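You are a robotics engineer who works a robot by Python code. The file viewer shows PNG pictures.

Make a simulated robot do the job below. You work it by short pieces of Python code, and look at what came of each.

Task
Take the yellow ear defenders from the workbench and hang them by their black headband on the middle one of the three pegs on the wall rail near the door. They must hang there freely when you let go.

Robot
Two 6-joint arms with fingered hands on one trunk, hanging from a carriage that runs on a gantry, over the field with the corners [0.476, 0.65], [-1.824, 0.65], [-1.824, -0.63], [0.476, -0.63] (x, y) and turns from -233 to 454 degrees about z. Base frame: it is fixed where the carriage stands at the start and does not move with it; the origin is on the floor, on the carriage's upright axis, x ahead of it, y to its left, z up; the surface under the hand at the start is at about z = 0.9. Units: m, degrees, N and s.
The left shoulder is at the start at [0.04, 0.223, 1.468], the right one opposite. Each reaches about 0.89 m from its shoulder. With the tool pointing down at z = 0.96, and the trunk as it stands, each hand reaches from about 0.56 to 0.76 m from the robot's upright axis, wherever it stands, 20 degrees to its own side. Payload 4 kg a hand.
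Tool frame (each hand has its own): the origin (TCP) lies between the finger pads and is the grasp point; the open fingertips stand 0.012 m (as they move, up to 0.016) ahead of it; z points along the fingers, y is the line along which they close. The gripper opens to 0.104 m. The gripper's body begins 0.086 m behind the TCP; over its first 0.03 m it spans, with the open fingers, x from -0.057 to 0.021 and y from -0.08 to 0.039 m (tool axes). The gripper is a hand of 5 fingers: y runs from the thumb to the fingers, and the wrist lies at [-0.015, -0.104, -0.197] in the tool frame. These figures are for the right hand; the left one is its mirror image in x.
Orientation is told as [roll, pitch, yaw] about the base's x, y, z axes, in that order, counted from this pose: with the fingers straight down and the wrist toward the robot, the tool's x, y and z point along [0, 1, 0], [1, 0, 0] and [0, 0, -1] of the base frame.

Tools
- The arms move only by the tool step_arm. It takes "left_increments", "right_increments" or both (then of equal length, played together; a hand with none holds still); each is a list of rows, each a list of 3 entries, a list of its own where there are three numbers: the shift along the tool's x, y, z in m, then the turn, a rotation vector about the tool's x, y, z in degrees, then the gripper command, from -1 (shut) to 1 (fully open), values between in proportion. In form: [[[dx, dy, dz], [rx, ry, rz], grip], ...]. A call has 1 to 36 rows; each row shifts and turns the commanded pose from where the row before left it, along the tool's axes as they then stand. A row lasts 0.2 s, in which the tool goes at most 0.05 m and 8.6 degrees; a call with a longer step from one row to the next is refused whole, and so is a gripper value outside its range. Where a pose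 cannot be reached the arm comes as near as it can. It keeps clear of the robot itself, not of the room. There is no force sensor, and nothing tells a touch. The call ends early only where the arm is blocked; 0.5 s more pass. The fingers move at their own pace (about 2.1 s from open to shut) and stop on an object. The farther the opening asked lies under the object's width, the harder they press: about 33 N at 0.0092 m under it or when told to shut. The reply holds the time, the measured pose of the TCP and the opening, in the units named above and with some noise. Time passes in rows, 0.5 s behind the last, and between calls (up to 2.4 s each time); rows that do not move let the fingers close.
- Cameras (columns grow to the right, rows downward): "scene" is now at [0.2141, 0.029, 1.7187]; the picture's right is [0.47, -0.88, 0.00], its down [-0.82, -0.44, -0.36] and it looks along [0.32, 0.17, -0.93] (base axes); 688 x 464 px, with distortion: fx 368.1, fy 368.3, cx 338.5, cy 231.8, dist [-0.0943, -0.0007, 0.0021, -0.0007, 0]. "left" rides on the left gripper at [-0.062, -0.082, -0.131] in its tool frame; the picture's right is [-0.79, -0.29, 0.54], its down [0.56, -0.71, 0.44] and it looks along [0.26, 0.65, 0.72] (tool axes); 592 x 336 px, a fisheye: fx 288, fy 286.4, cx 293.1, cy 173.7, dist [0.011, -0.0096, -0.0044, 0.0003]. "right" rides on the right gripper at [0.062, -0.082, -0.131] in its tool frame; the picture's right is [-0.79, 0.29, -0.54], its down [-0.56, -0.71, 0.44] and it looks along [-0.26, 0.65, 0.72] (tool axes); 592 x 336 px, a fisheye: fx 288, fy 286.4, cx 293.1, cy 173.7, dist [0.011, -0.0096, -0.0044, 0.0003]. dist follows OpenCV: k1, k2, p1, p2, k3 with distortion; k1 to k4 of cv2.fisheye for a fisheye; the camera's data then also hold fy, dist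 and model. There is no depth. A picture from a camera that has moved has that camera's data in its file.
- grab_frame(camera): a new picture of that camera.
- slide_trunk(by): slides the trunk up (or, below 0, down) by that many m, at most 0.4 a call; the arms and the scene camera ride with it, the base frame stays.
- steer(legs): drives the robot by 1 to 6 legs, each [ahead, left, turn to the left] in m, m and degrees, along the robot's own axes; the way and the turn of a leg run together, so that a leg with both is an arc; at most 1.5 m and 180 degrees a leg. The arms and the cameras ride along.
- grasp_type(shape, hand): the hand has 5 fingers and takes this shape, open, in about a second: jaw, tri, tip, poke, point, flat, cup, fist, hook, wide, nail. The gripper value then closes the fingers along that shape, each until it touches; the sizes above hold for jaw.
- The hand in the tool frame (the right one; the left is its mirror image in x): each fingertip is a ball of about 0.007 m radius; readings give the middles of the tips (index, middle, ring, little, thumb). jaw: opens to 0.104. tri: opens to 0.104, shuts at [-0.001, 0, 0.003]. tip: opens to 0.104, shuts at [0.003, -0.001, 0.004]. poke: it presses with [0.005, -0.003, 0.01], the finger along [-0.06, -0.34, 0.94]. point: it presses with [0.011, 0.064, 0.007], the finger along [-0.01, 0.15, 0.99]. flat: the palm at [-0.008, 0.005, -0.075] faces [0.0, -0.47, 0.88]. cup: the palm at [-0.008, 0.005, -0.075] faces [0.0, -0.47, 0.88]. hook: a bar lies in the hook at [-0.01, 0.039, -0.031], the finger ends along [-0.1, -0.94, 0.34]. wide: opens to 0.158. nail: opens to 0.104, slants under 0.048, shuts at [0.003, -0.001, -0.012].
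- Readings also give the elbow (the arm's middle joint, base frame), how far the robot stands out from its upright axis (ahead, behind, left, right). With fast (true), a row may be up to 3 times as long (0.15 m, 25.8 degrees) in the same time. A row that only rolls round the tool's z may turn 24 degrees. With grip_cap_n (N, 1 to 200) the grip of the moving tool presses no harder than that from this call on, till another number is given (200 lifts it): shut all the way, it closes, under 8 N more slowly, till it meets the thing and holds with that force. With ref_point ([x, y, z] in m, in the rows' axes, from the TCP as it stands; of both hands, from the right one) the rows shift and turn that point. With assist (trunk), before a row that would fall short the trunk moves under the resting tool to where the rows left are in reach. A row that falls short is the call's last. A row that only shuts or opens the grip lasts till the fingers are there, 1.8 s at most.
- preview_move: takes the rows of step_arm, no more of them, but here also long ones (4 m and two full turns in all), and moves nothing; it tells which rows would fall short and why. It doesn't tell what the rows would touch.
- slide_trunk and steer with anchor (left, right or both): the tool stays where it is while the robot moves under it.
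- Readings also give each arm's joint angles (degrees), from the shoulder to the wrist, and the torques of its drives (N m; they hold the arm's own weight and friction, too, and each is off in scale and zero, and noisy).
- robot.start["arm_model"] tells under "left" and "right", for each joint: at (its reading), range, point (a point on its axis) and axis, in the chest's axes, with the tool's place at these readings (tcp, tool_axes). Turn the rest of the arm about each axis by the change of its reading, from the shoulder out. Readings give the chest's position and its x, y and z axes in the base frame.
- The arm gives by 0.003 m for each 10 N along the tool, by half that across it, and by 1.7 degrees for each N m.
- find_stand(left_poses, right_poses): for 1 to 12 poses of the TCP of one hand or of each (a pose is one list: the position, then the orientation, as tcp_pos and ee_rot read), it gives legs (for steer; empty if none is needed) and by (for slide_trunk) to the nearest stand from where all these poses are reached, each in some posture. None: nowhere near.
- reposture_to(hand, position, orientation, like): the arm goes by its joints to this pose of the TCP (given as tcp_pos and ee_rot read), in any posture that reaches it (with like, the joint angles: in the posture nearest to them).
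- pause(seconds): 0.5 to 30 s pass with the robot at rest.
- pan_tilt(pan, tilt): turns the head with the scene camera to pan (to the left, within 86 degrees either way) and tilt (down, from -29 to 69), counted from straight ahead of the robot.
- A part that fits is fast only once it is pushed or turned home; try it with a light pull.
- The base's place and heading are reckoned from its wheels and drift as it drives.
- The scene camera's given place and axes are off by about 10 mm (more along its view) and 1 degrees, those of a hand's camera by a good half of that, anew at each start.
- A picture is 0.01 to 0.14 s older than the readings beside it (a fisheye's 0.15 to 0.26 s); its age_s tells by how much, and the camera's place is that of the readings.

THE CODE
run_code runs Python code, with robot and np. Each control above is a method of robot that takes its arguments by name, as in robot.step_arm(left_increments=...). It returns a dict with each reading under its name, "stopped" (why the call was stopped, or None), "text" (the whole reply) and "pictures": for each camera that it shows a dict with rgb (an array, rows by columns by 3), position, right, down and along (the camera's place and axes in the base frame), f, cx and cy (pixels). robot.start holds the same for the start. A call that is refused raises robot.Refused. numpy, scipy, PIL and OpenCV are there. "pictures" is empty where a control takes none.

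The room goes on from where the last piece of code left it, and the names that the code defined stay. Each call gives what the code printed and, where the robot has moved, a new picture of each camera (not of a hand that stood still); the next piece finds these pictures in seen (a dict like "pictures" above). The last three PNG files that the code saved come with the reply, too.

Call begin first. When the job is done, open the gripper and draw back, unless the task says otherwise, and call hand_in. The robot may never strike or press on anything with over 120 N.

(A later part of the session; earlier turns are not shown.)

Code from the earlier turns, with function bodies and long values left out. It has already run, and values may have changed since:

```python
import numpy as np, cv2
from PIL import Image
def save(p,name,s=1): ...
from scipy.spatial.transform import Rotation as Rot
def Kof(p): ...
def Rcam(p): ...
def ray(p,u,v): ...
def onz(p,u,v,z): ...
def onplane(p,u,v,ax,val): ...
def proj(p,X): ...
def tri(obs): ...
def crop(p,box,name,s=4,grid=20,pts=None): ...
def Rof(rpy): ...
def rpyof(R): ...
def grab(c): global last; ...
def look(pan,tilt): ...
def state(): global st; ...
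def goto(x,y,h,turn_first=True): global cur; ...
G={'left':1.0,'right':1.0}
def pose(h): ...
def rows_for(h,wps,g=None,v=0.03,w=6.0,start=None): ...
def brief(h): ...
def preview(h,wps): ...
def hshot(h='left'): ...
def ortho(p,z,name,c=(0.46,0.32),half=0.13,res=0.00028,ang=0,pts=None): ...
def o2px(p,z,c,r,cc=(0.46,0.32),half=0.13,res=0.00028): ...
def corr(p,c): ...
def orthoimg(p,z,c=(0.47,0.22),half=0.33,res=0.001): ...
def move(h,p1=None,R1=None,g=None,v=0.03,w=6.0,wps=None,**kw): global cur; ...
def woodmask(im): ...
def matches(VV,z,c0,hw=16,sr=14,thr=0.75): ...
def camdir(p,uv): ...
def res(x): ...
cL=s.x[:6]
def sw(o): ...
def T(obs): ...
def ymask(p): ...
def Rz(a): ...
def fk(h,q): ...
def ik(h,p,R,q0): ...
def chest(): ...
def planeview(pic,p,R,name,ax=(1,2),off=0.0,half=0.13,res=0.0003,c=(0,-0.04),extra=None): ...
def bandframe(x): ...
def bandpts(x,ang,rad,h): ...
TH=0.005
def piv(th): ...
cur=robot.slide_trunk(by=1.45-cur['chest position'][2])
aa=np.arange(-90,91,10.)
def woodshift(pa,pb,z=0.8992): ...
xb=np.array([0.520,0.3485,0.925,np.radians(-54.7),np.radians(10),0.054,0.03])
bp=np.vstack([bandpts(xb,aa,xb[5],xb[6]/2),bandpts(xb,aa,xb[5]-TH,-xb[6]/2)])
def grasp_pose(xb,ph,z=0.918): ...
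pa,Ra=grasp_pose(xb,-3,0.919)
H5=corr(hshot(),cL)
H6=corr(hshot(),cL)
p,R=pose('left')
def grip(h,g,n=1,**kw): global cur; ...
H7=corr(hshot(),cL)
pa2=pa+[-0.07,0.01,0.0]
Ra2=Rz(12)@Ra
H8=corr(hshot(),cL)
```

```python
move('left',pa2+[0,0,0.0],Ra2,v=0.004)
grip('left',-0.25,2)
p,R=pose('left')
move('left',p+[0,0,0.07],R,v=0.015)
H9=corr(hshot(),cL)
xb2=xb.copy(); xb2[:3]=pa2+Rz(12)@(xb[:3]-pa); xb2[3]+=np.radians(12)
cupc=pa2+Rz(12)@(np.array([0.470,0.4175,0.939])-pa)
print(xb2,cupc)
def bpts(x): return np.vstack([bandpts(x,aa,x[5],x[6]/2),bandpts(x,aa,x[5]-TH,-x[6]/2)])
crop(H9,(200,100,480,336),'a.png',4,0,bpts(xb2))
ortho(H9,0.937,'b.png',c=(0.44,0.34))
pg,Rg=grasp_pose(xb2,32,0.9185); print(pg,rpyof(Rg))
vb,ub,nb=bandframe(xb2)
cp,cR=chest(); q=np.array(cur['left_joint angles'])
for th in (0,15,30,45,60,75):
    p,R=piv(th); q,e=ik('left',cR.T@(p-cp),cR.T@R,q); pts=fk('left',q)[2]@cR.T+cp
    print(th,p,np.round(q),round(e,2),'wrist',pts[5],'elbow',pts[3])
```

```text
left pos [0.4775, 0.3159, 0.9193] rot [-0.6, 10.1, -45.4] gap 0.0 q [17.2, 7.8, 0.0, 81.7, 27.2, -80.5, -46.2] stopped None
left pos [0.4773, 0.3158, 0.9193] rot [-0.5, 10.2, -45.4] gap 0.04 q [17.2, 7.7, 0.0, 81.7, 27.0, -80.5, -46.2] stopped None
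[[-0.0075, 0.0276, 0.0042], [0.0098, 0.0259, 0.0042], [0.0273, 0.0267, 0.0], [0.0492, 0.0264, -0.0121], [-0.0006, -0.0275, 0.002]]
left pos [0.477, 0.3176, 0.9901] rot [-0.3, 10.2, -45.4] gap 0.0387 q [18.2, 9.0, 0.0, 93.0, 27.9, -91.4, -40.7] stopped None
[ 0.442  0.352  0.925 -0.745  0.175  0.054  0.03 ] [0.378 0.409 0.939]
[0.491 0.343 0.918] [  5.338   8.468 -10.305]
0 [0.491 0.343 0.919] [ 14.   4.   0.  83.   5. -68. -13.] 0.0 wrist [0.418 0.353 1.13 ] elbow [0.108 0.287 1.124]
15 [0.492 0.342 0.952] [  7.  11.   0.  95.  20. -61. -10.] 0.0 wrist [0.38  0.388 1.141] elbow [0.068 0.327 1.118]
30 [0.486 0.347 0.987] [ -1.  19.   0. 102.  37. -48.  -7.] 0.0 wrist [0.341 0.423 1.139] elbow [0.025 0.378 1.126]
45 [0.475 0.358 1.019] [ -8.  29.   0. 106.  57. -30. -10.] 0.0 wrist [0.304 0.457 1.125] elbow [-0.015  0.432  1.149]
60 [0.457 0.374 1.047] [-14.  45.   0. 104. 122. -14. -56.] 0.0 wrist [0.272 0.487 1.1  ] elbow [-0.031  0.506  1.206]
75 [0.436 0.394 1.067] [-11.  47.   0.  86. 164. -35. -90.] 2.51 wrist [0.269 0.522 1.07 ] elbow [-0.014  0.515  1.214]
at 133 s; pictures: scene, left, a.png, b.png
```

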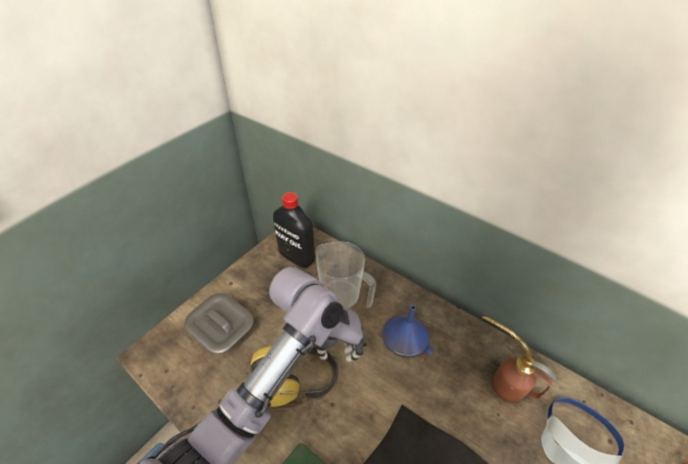

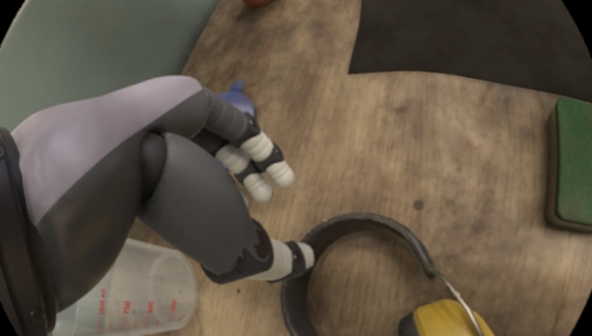

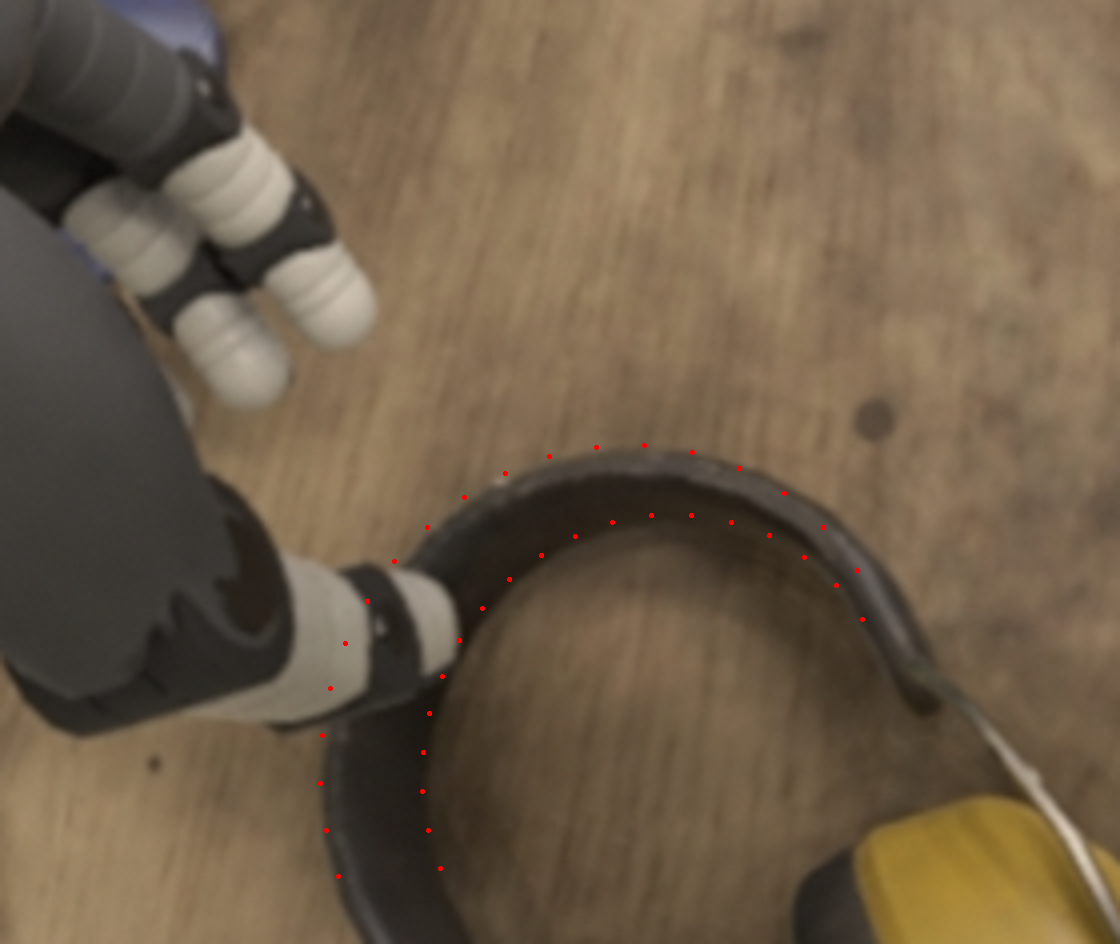

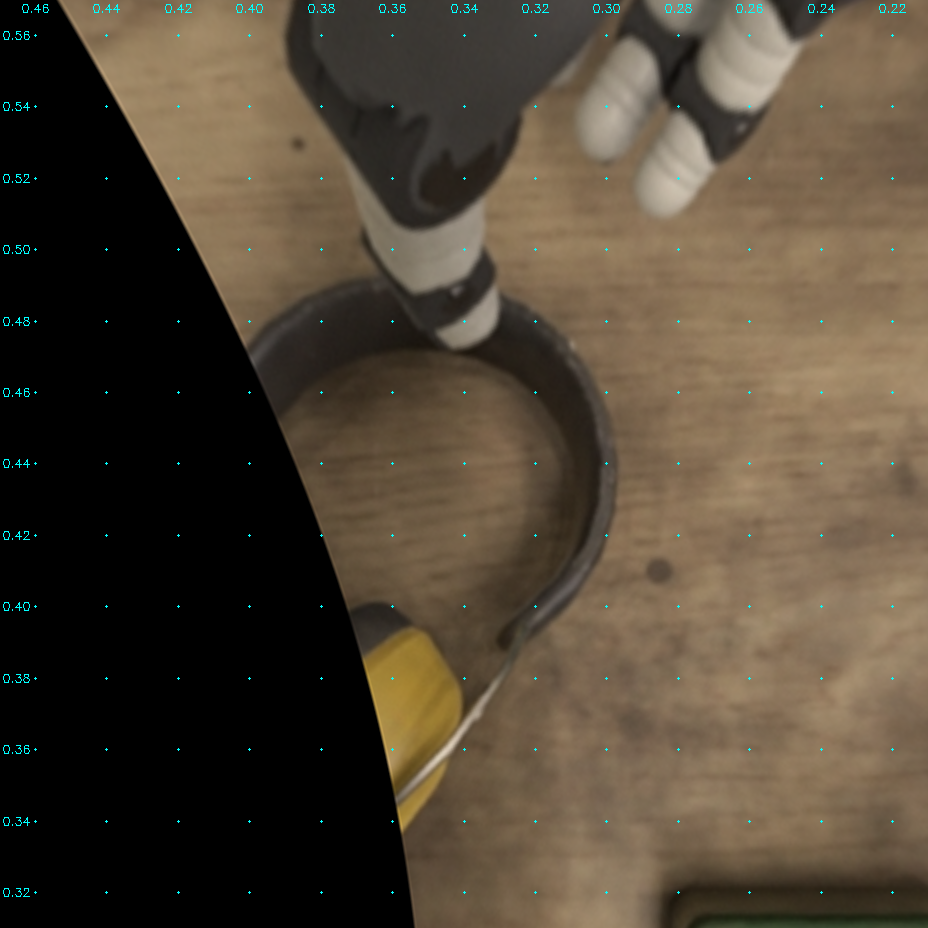

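```python
xb2[0]-=0.0015; cupc[0]-=0.0015
PH=35
pg,Rg=grasp_pose(xb2,PH,0.9185)
move('left',wps=[(pg+[0,0,0.06],Rg),(pg+[0,0,0.03],Rg)],v=0.015)
H10=corr(hshot(),cL); crop(H10,(200,100,480,336),'a.png',3,0,bpts(xb2))
move('left',pg+[0,0,0.001],Rg,v=0.008)
move('left',pg,Rg,v=0.008)
H11=corr(hshot(),cL); crop(H11,(200,100,480,336),'b.png',3,0,bpts(xb2))
```

```text
left pos [0.4898, 0.3451, 0.9473] rot [5.4, 8.2, -7.4] gap 0.0387 q [13.2, 4.0, 0.0, 88.5, 3.2, -72.5, -9.3] stopped None
left pos [0.489, 0.3435, 0.9207] rot [5.7, 8.0, -7.4] gap 0.0387 q [12.7, 3.6, 0.0, 84.1, 2.6, -67.2, -9.6] stopped None
left pos [0.4925, 0.3474, 0.9175] rot [6.1, 8.2, -7.2] gap 0.0387 q [13.2, 3.6, 0.0, 82.9, 2.3, -66.8, -9.7] stopped None
at 138 s; pictures: scene, left, a.png, b.png
```

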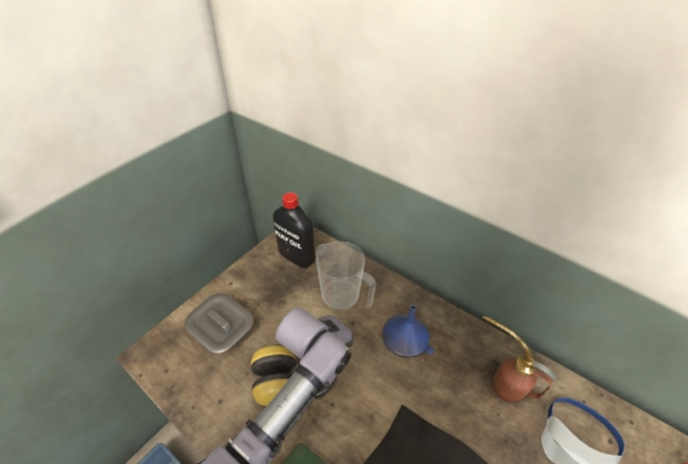

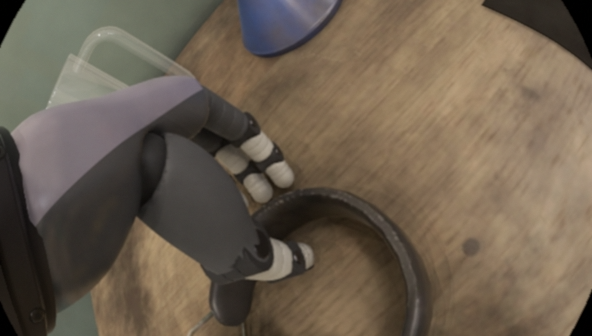

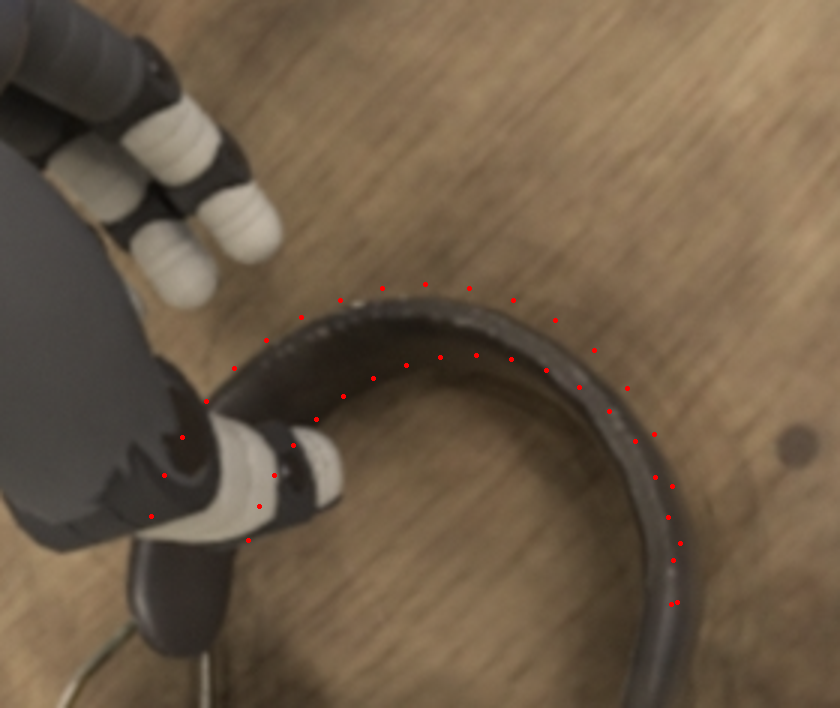

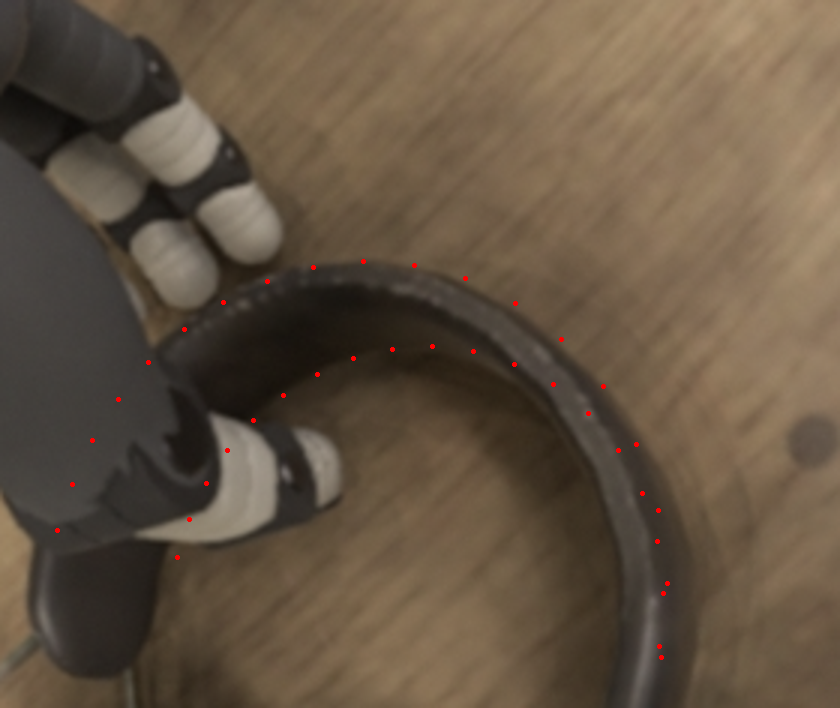

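```python
grip('left',-1,3)
H12=corr(hshot(),cL); save(H12,'a.png',2)
pG0,RG0=pose('left')
pg,Rg=pG0,RG0
wps=[piv(t) for t in np.arange(6,49,6)]
wps=[(p+[0,0,0.002],R) for p,R in wps]
preview('left',wps)
move('left',wps=wps,v=0.01,w=3.1)
H13=corr(hshot(),cL); save(H13,'b.png',2); print(cur['left_fingertips'])
```

```text
left pos [0.4926, 0.3473, 0.9174] rot [6.1, 8.0, -7.2] gap 0.0019 q [13.1, 3.6, 0.0, 83.0, 2.2, -66.7, -9.8] stopped None
[[-0.0062, 0.0075, 0.0037], [0.0099, 0.0086, 0.0045], [0.0261, 0.0042, 0.0008], [0.0442, 0.0025, -0.0125], [-0.0001, -0.0106, 0.0027]]
8 every row is in reach
left fingertips at the last pose, as now bent (base frame): [[0.48, 0.357, 1.029], [0.484, 0.372, 1.023], [0.482, 0.388, 1.019], [0.48, 0.409, 1.022], [0.464, 0.363, 1.019]]
left pos [0.4735, 0.3651, 1.0265] rot [-24.0, -30.4, -0.4] gap 0.0013 q [-10.4, 30.4, 0.0, 107.0, 55.8, -26.1, -5.5] stopped None
[[-0.0061, 0.007, 0.0041], [0.0097, 0.007, 0.0028], [0.0258, 0.003, 0.0002], [0.0442, 0.0025, -0.0125], [-0.0002, -0.0108, 0.003]]
at 144 s; pictures: scene, left, a.png, b.png
```

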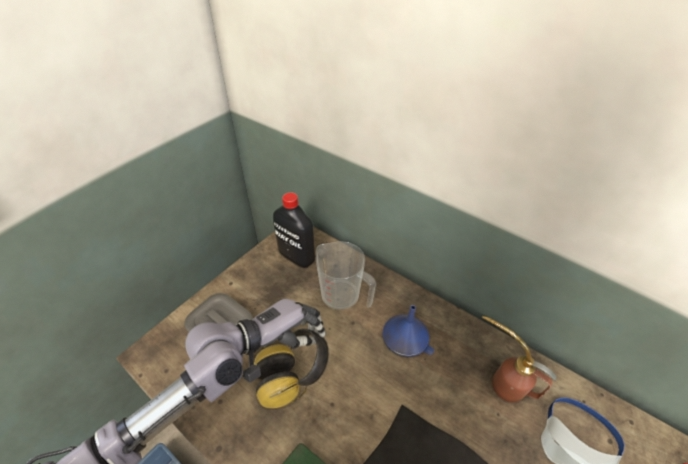

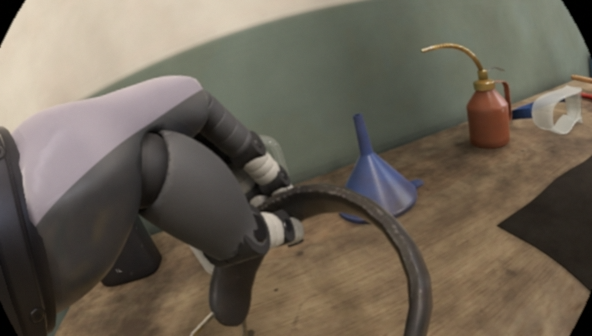

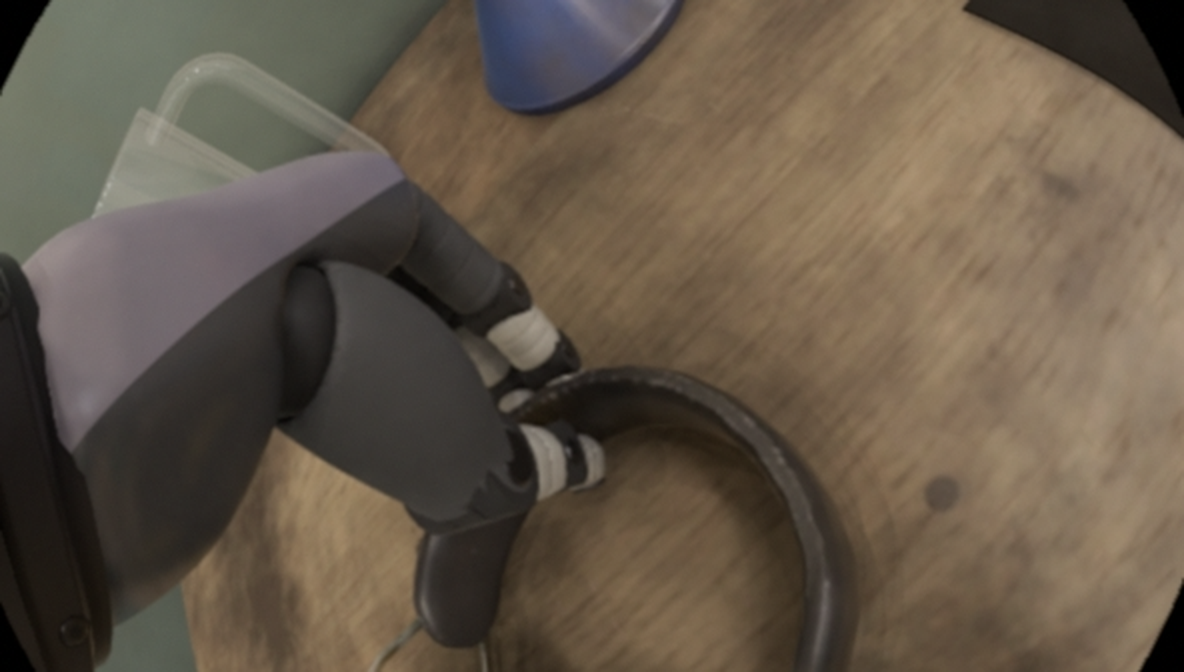

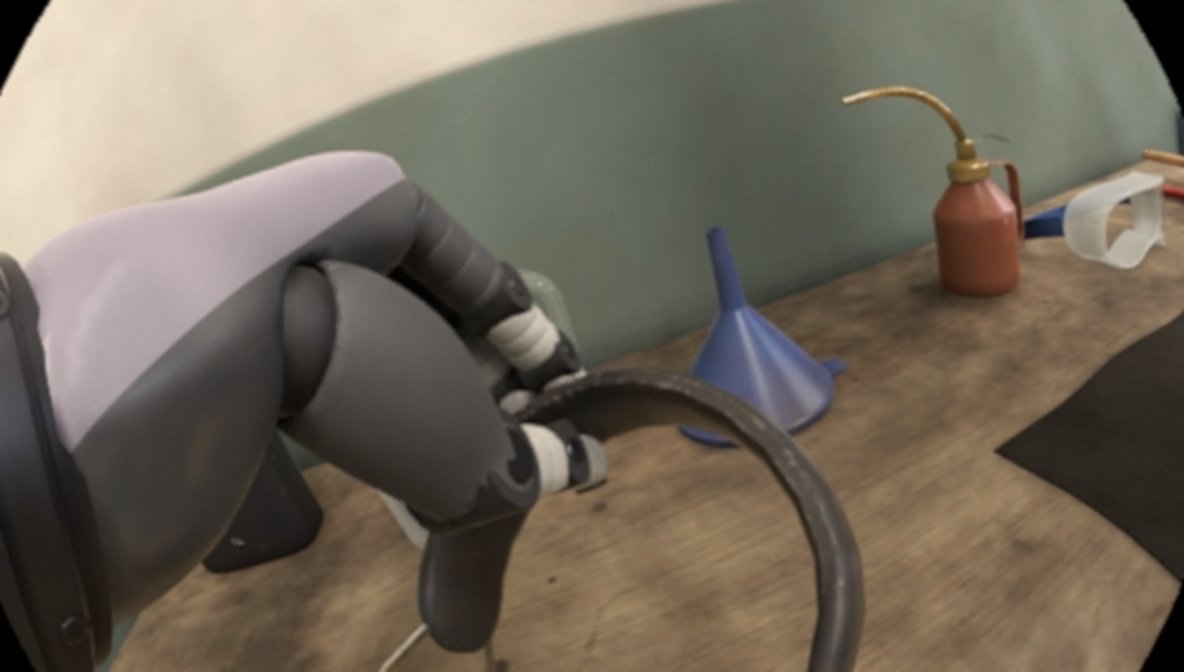

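```python
p,R=pose('left')
move('left',p+[0,0,0.04],R,v=0.008)
H14=corr(hshot(),cL); save(H14,'a.png',2); print(cur['left_fingertips'])
vT=Rg.T@vb; print(vT)
cupT=Rg.T@(cupc-pg); print(cupT)
cp,cR=chest(); q0=np.array(cur['left_joint angles'])
Rhang=np.array([[-np.cos(np.radians(PH)),0,-np.sin(np.radians(PH))],[-np.sin(np.radians(PH)),0,np.cos(np.radians(PH))],[0,1,0]]).T
for yaw in (0,10):
  for pos in [(0.6,0.35,0.0),(0.6,0.35,0.1),(0.55,0.4,0.1),(0.65,0.4,0.0),(0.65,0.35,-0.05)]:
    q,e=ik('left',np.array(pos),Rz(-90+yaw)@Rhang,[25,5,0,99,-70,-25,100])
    print(yaw,pos,np.round(q),round(e,2))
```

```text
left pos [0.4735, 0.365, 1.0657] rot [-24.4, -30.3, -0.6] gap 0.0009 q [-10.8, 33.7, 0.0, 112.3, 50.4, -28.1, 4.3] stopped None
[[-0.0067, 0.0055, 0.004], [0.01, 0.0054, 0.0032], [0.0265, 0.0017, -0.0002], [0.0442, 0.0025, -0.0125], [0.0001, -0.0116, 0.0027]]
[-0.575  0.818 -0.001]
[ 0.047 -0.124  0.001]
0 (0.6, 0.35, 0.0) [ 19.  14.   0. 109. -64. -25. 106.] 0.0
0 (0.6, 0.35, 0.1) [ 33.   8.   0. 116. -35. -36.  68.] 0.0
0 (0.55, 0.4, 0.1) [ 25.  29.   0. 123. -32. -42.  85.] 0.0
0 (0.65, 0.4, 0.0) [ 25.  23.   0.  95. -73. -22. 126.] 0.0
0 (0.65, 0.35, -0.05) [ 20.  16.   0.  94. -92. -23. 139.] 0.0
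10 (0.6, 0.35, 0.0) [ 21.   8.   0. 107. -77. -31. 107.] 0.0
10 (0.6, 0.35, 0.1) [ 35.   2.   0. 112. -53. -37.  73.] 0.0
10 (0.55, 0.4, 0.1) [ 29.  18.   0. 121. -43. -45.  77.] 0.0
10 (0.65, 0.4, 0.0) [ 27.  17.   0.  94. -79. -30. 120.] 0.0
10 (0.65, 0.35, -0.05) [ 22.  10.   0.  93. -96. -30. 132.] 0.0
at 147 s; pictures: scene, left, a.png
```

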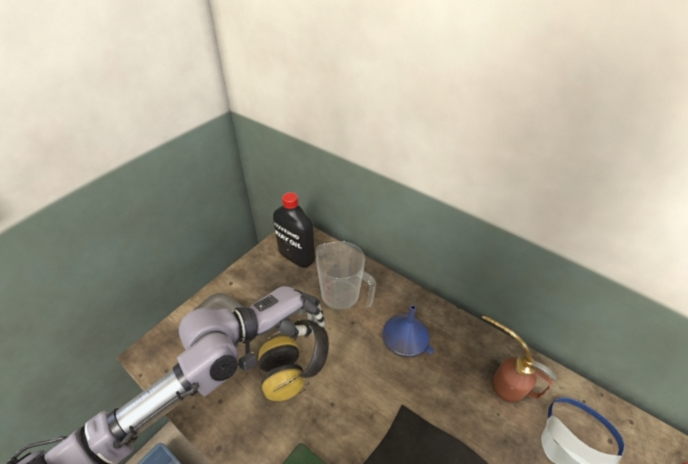

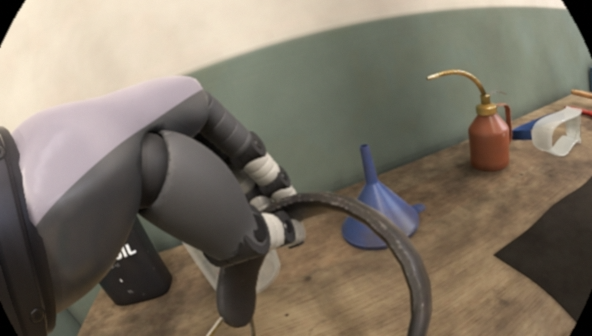

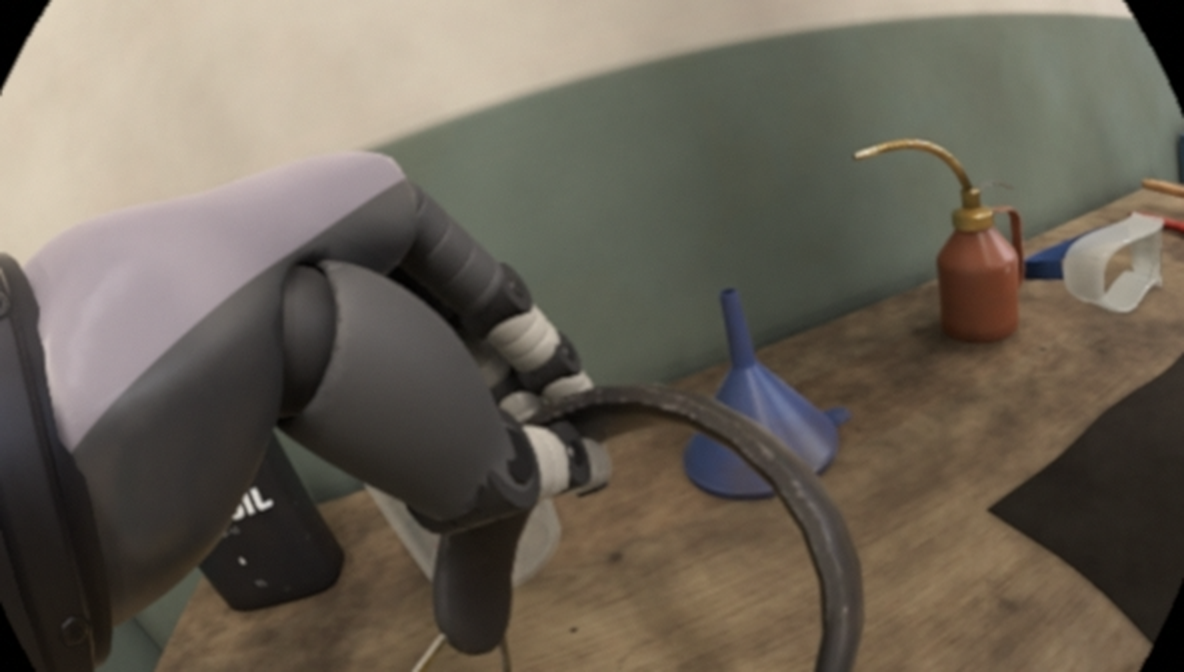

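```python
p0,R0_=pose('left')
def Robj(yaw,el):   # tool attitude with band direction at azimuth yaw and elevation el
    return Rz(yaw)@Rot.from_euler('y',90-el,degrees=True).as_matrix()@Rz(-90)@Rhang
v0=R0_@vT; yaw0=np.degrees(np.arctan2(v0[1],v0[0])); el0=np.degrees(np.arcsin(v0[2])); print(yaw0,el0,Rot.from_matrix(R0_.T@Robj(yaw0,el0)).magnitude())
pc=cp+cR@np.array([0.57,0.40,0.10])
for name,keys in {'A':[(p0,yaw0,el0),([0.50,0.38,1.20],-40,52),([0.52,0.40,1.35],-35,65),([0.53,0.42,1.48],-22,75),(pc,0,88)]}.items():
    q=q0.copy(); wps=[]
    for a,b in zip(keys[:-1],keys[1:]):
        for s in (0.25,0.5,0.75,1):
            p=(1-s)*np.array(a[0])+s*np.array(b[0]); R=Robj((1-s)*a[1]+s*b[1],(1-s)*a[2]+s*b[2])
            q,e=ik('left',cR.T@(p-cp),cR.T@R,q); print(p,np.round(q),round(e,2),fk('left',q)[2][3]@cR.T+cp); wps.append((p,R))
preview('left',wps)
```

```text
-42.36218148937115 38.20274715795005 0.0028821540779999286
[0.48  0.369 1.099] [-11.  37.   0. 114.  50. -25.   9.] 0.0 [-0.023  0.471  1.175]
[0.487 0.372 1.133] [-11.  40.   0. 116.  49. -22.  16.] 0.0 [-0.02   0.486  1.187]
[0.493 0.376 1.166] [-10.  43.   0. 118.  46. -19.  22.] 0.0 [-0.016  0.499  1.198]
[0.5  0.38 1.2 ] [-10.  46.   0. 118.  43. -17.  30.] 0.0 [-0.011  0.509  1.208]
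[0.505 0.385 1.237] [ -9.  48.   0. 119.  34. -14.  42.] 0.0 [-0.006  0.52   1.219]
[0.51  0.39  1.275] [ -8.  50.   0. 119.  24. -12.  55.] 0.0 [0.    0.528 1.228]
[0.515 0.395 1.313] [ -6.  52.   0. 119.  14. -11.  69.] 0.0 [0.008 0.536 1.238]
[0.52 0.4  1.35] [ -3.  54.   0. 118.   4. -10.  82.] 0.0 [0.018 0.542 1.248]
[0.522 0.405 1.383] [ -1.  55.   0. 118.  -8. -13.  96.] 0.0 [0.026 0.547 1.255]
[0.525 0.41  1.415] [  2.  56.   0. 119. -10. -18.  99.] 0.0 [0.036 0.548 1.258]
[0.528 0.415 1.447] [  7.  54.   0. 121.  -7. -24.  96.] 0.0 [0.052 0.542 1.254]
[0.53 0.42 1.48] [ 12.  51.   0. 123.  -4. -30.  89.] 0.0 [0.075 0.53  1.245]
[0.53  0.425 1.498] [ 17.  44.   0. 124.  -8. -36.  86.] 0.0 [0.099 0.502 1.222]
[0.529 0.429 1.515] [ 21.  37.   0. 124. -14. -40.  82.] 0.0 [0.125 0.469 1.204]
[0.529 0.434 1.533] [ 25.  30.   0. 123. -21. -42.  79.] 0.0 [0.151 0.437 1.194]
[0.529 0.438 1.551] [ 28.  25.   0. 121. -29. -42.  78.] 0.0 [0.174 0.408 1.191]
16 every row is in reach
left fingertips at the last pose, as now bent (base frame): [[0.534, 0.435, 1.56], [0.533, 0.448, 1.55], [0.53, 0.459, 1.538], [0.517, 0.474, 1.529], [0.533, 0.429, 1.541]]
at 147 s; pictures: scene
```

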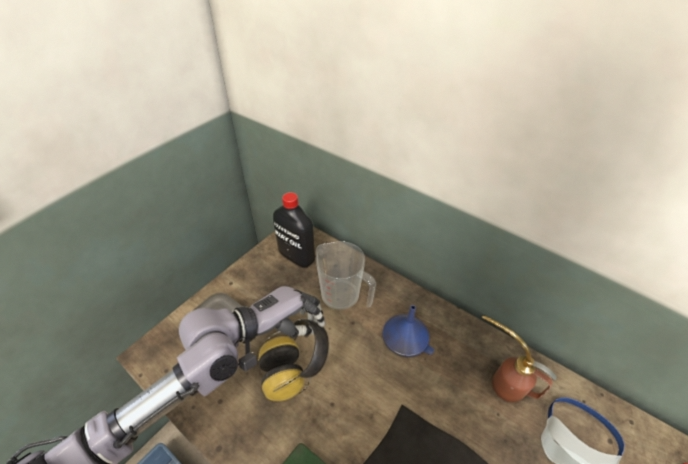

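```python
cur=robot.pause(seconds=3)
H15=corr(hshot(),cL)
def ab(ps,box,name,s=3):
    ims=[Image.fromarray(np.asarray(p['rgb']).astype(np.uint8)).crop(box) for p in ps]
    W,Hh=ims[0].size; o=Image.new('RGB',(W*len(ims),Hh))
    for i,m in enumerate(ims): o.paste(m,(i*W,0))
    o.resize((o.width*s,o.height*s),Image.BICUBIC).save(name)
ab([H14,H15],(200,150,440,336),'a.png',3)
d=np.abs(np.asarray(H14['rgb']).astype(int)-np.asarray(H15['rgb']).astype(int))
Image.fromarray(np.clip(d*5,0,255).astype(np.uint8)).save('b.png')
print(cur['left_fingertips'],cur['left_finger_gap'])
```

```text
[[-0.0067, 0.0055, 0.004], [0.01, 0.0054, 0.0032], [0.0265, 0.0017, -0.0002], [0.0442, 0.0025, -0.0125], [0.0001, -0.0116, 0.0027]] 0.0007
at 150 s; pictures: scene, a.png, b.png
```

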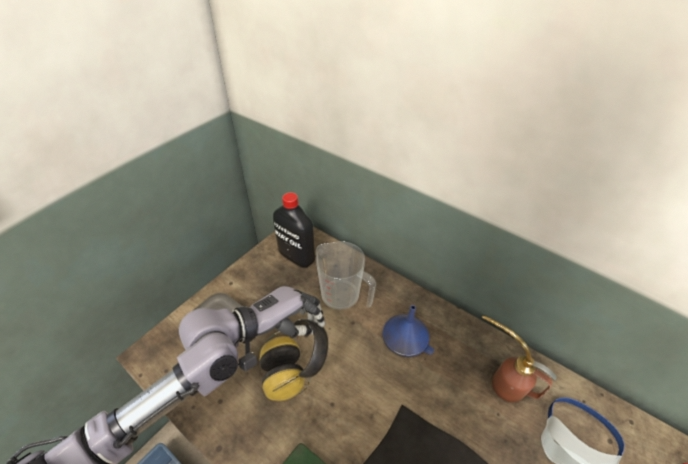

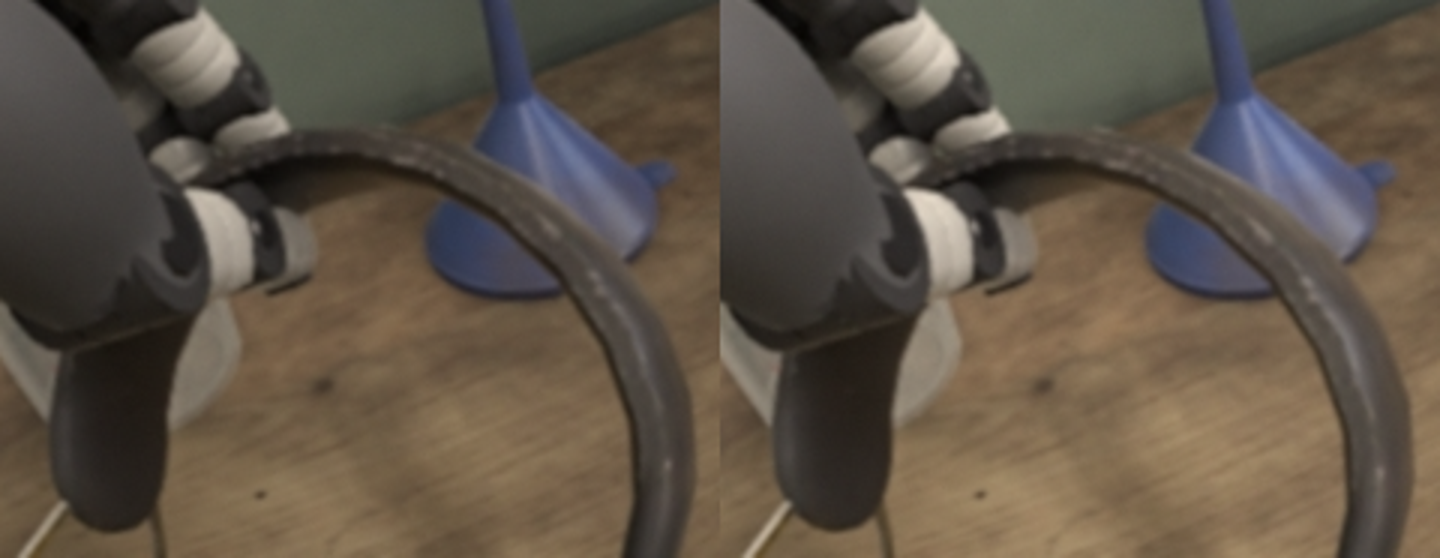

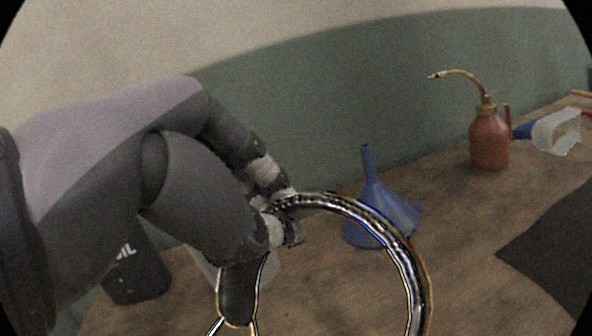

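```python
move('left',wps=wps,v=0.022,w=4)
H16=corr(hshot(),cL)
ab([H12,H15,H16],(200,150,440,336),'a.png',2)
pH=look(33,38); 
p,R=pose('left'); u,v=proj(pH,p)[0].astype(int); crop(pH,(u-70,v-40,u+90,v+120),'b.png',6,0)
print(cur['left_fingertips'],cur['left_finger_gap'])
```

```text
left pos [0.5296, 0.435, 1.5501] rot [-85.9, -55.5, 86.5] gap 0.0007 q [28.6, 24.5, 0.0, 121.0, -28.2, -42.4, 76.1] stopped None
[[-0.0067, 0.0055, 0.004], [0.01, 0.0054, 0.0032], [0.026, 0.002, -0.0005], [0.0442, 0.0025, -0.0125], [0.0001, -0.0116, 0.0027]] 0.0007
at 158 s; pictures: scene, left, a.png, b.png
```

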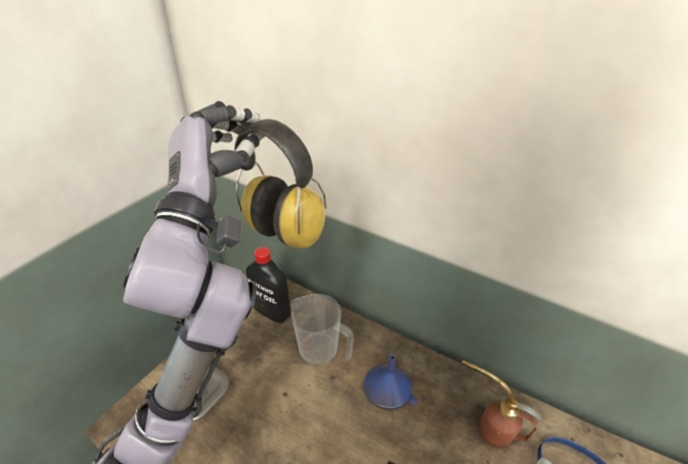

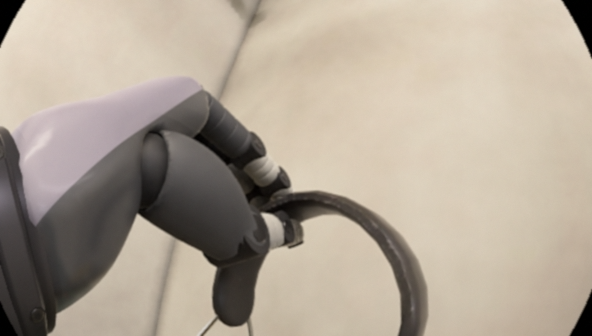

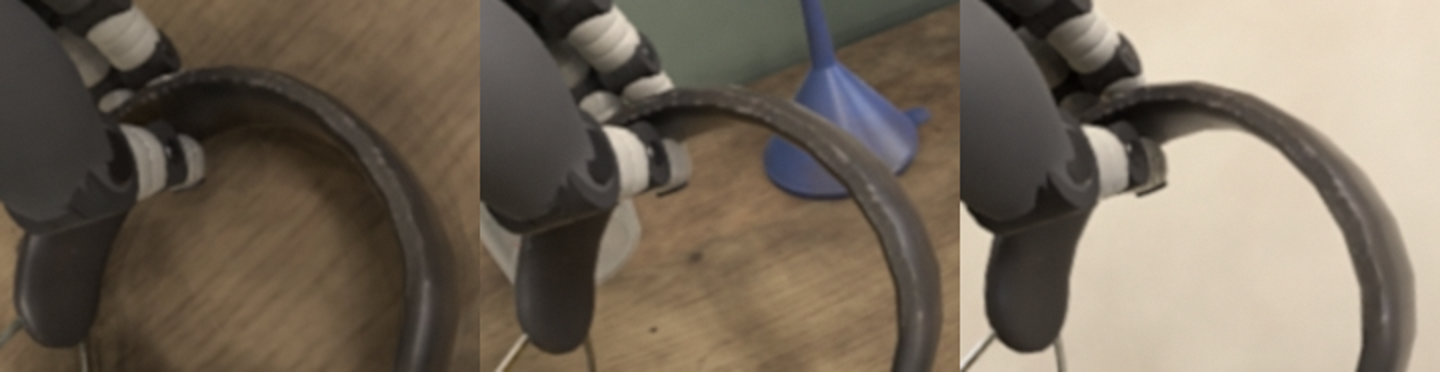

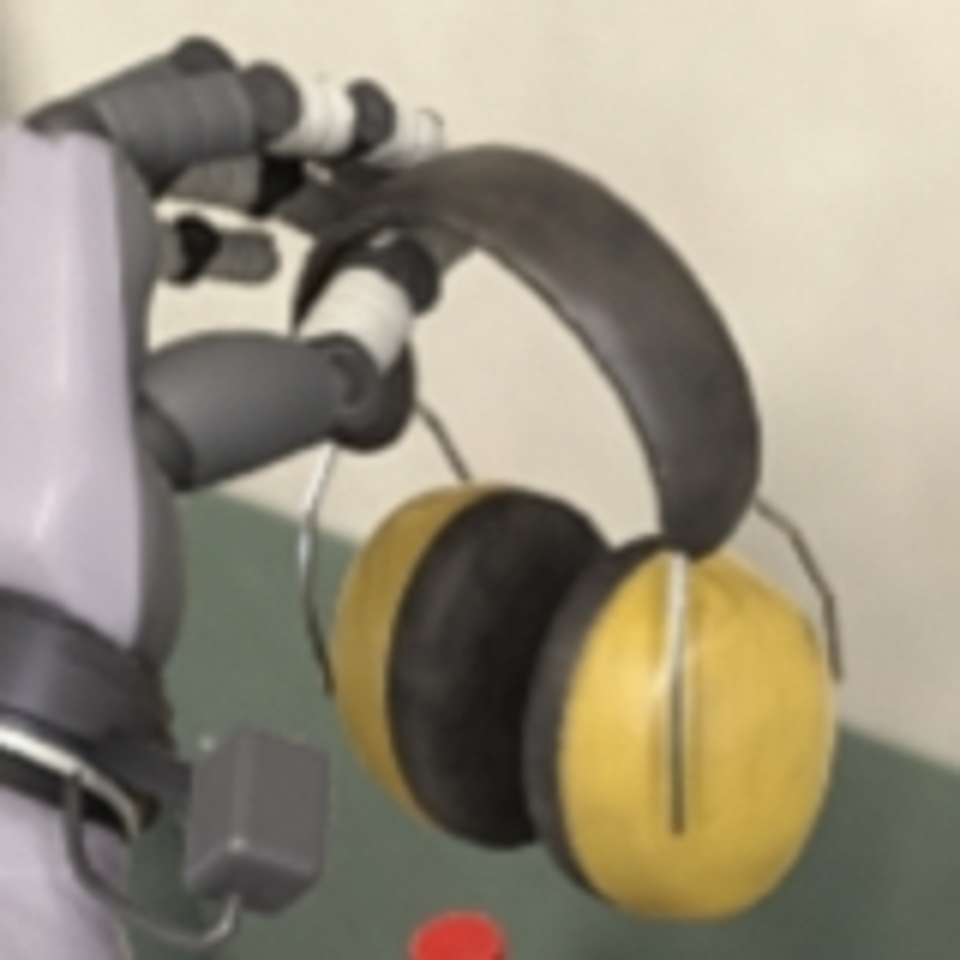

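```python
goto(-0.8,0.05,cur['robot x, y, heading'][2])
goto(-1.29,0.1,90)
H17=corr(hshot(),cL)
ab([H16,H17],(200,150,440,336),'a.png',2)
pI=look(25,35)
print(cur['text'])
```

```text
goto [-0.8068, 0.0466, -0.2] None
goto [-1.2874, 0.1043, 89.8] None
time: 169.4
left_tcp_pos: [-1.6831, 0.6731, 1.5503]
left_ee_rot: [-86.3, -55.1, 176.9]
left_finger_gap: 0.0008
left_shape: jaw
left_fingertips: [[-0.0067, 0.0055, 0.004], [0.0107, 0.0069, 0.0036], [0.0263, 0.0043, -0.0009], [0.0442, 0.0025, -0.0125], [0.0001, -0.0115, 0.0035]]
left_joint angles: [28.5, 24.5, 0.0, 120.9, -28.7, -42.2, 77.0]
left_joint torques: [9.94, 4.66, -0.05, 7.25, -0.59, 0.84, 0.05]
left_elbow: [-1.6515, 0.3181, 1.1924]
right_tcp_pos: [-0.8613, 0.5949, 1.2242]
right_ee_rot: [-0.2, 0.0, 89.9]
right_finger_gap: 0.1038
right_shape: jaw
right_fingertips: [[0.011, 0.0576, 0.0031], [-0.0094, 0.0589, 0.0039], [-0.0312, 0.0591, -0.0008], [-0.0547, 0.0552, -0.0178], [-0.0001, -0.0595, 0.0026]]
right_joint angles: [14.4, 51.7, 0.0, 122.7, 46.4, -89.2, 25.1]
right_joint torques: [10.99, 14.32, -0.62, 3.13, -0.63, 0.58, -0.12]
right_elbow: [-0.7927, 0.2229, 1.2504]
trunk travel left (down, up): [-0.624, 0.176]
robot x, y, heading: [-1.2874, 0.1043, 89.8]
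stands out: [0.584, 0.094, 0.462, 0.574]
chest position: [-1.2877, 0.1025, 1.4508]
chest axes: [[0.0023, 1.0, -0.0002], [-1.0, 0.0023, -0.0005], [-0.0005, 0.0002, 1.0]]
head pan, tilt: [33.1, 37.9]
at 171 s; pictures: scene, right, left, a.png
```

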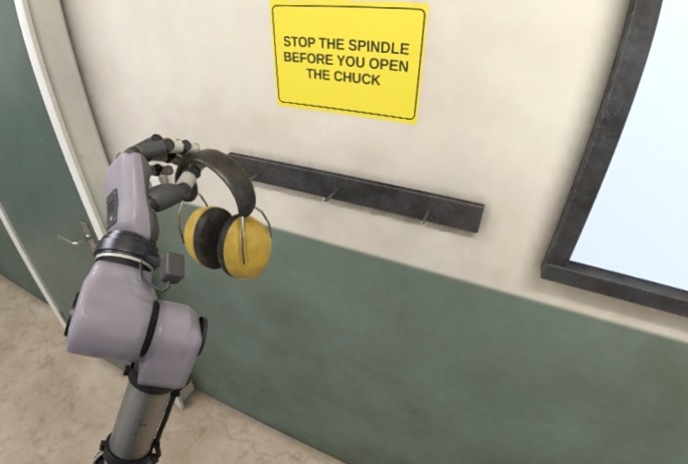

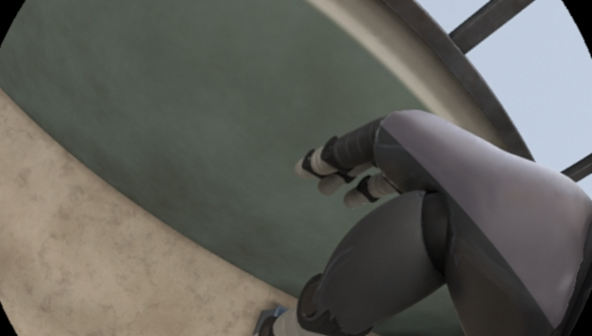

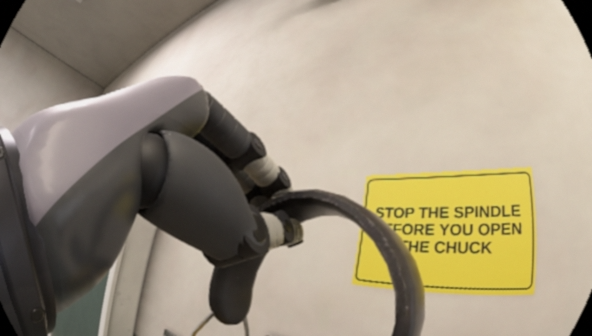

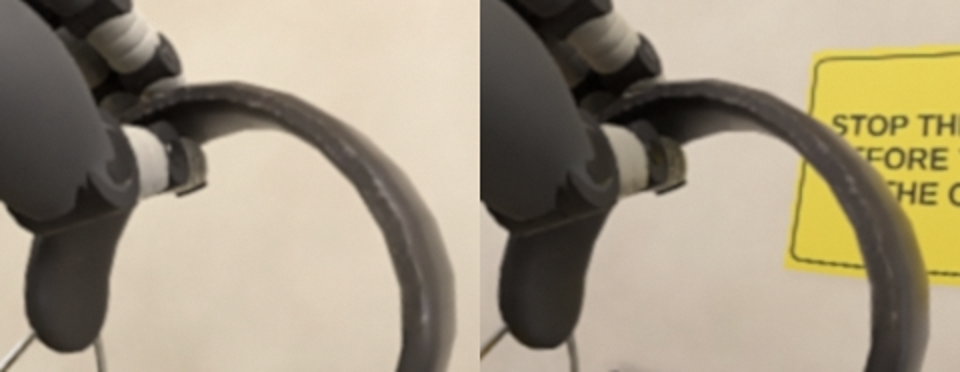

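```python
cur=robot.slide_trunk(by=-0.13)
p,R=pose('left')
preview('left',[([-1.68,0.615,1.37],Rhang)])
move('left',[-1.68,0.615,1.37],Rhang,v=0.015,w=2)
goto(-1.29,0.305,cur['robot x, y, heading'][2])
brief('left')
W=[corr(hshot(),cL)]
pJ=look(42,35)
crop(W[0],(240,150,480,336),'a.png',4,20,[[-1.628,0.997,1.371],[-1.628,0.94,1.37],[-1.628,0.927,1.381]])
```

```text
2 every row is in reach
left fingertips at the last pose, as now bent (base frame): [[-1.678, 0.619, 1.377], [-1.691, 0.618, 1.369], [-1.703, 0.615, 1.357], [-1.717, 0.603, 1.346], [-1.672, 0.618, 1.359]]
left pos [-1.6789, 0.615, 1.3693] rot [-89.9, -54.7, 179.7] gap 0.0008 q [8.3, 38.4, 0.0, 127.8, -46.9, -43.3, 108.6] stopped None
goto [-1.2917, 0.3, 90.0] None
left pos [-1.6809, 0.8172, 1.3697] rot [-90.3, -55.1, -180.0] gap 0.0007 q [8.0, 39.1, 0.0, 127.5, -47.7, -43.1, 109.9] stopped None
at 178 s; pictures: scene, right, left, a.png
```

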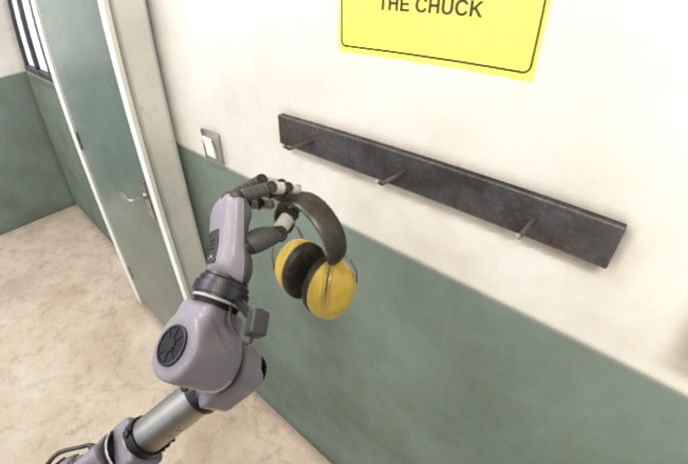

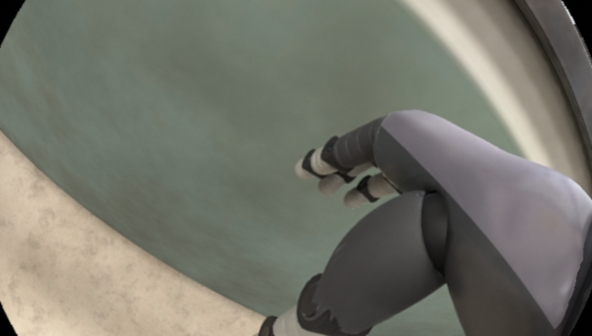

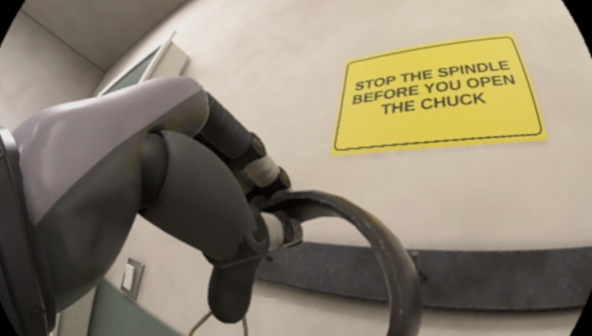

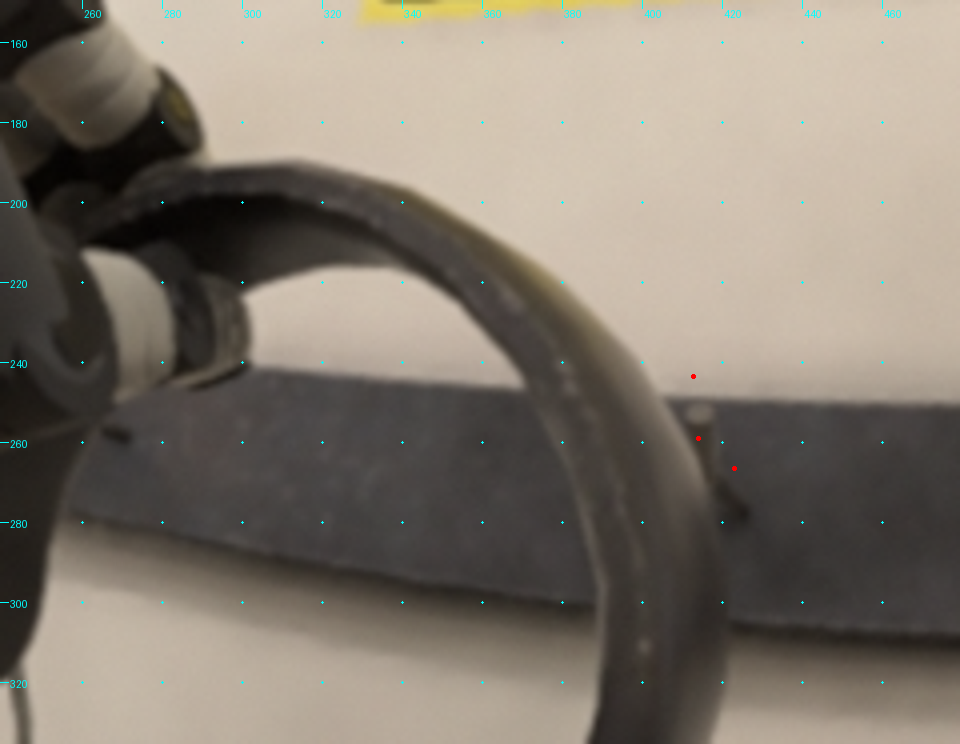

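```python
pegs0=[[-1.628,0.997,1.36],[-1.628,0.94,1.36],[-1.628,0.927,1.372]]
for i,pp in enumerate([[-1.77,0.83,1.36],[-1.68,0.84,1.30],[-1.61,0.84,1.39]]):
    move('left',pp,Rhang,v=0.015,w=2)
    W.append(corr(hshot(),cL)); u,v=proj(W[-1],pegs0[1])[0].astype(int)
    crop(W[-1],(u-45,v-40,u+45,v+40),f'{"abc"[i]}.png',9,10,pegs0)
```

```text
!! None ["left hand out of reach, approached as far as the arm can: row 5 (row 5: the arm can't take that pose from this posture; short by 0.009 m and 0.0 degrees)"]
left pos [-1.7343, 0.8252, 1.3636] rot [-90.4, -55.1, -180.1] gap 0.0009 q [-11.8, 79.1, 0.0, 119.8, -53.3, -61.1, 156.6] stopped None
left pos [-1.6802, 0.8397, 1.2994] rot [-90.1, -54.8, -179.8] gap 0.0009 q [3.1, 34.6, 0.0, 117.3, -67.3, -36.2, 128.2] stopped None
left pos [-1.6083, 0.839, 1.3904] rot [-89.8, -55.1, -180.0] gap 0.0008 q [23.3, -0.5, 0.0, 129.7, -35.7, -36.7, 58.5] stopped None
at 185 s; pictures: scene, left, a.png, b.png, c.png
```

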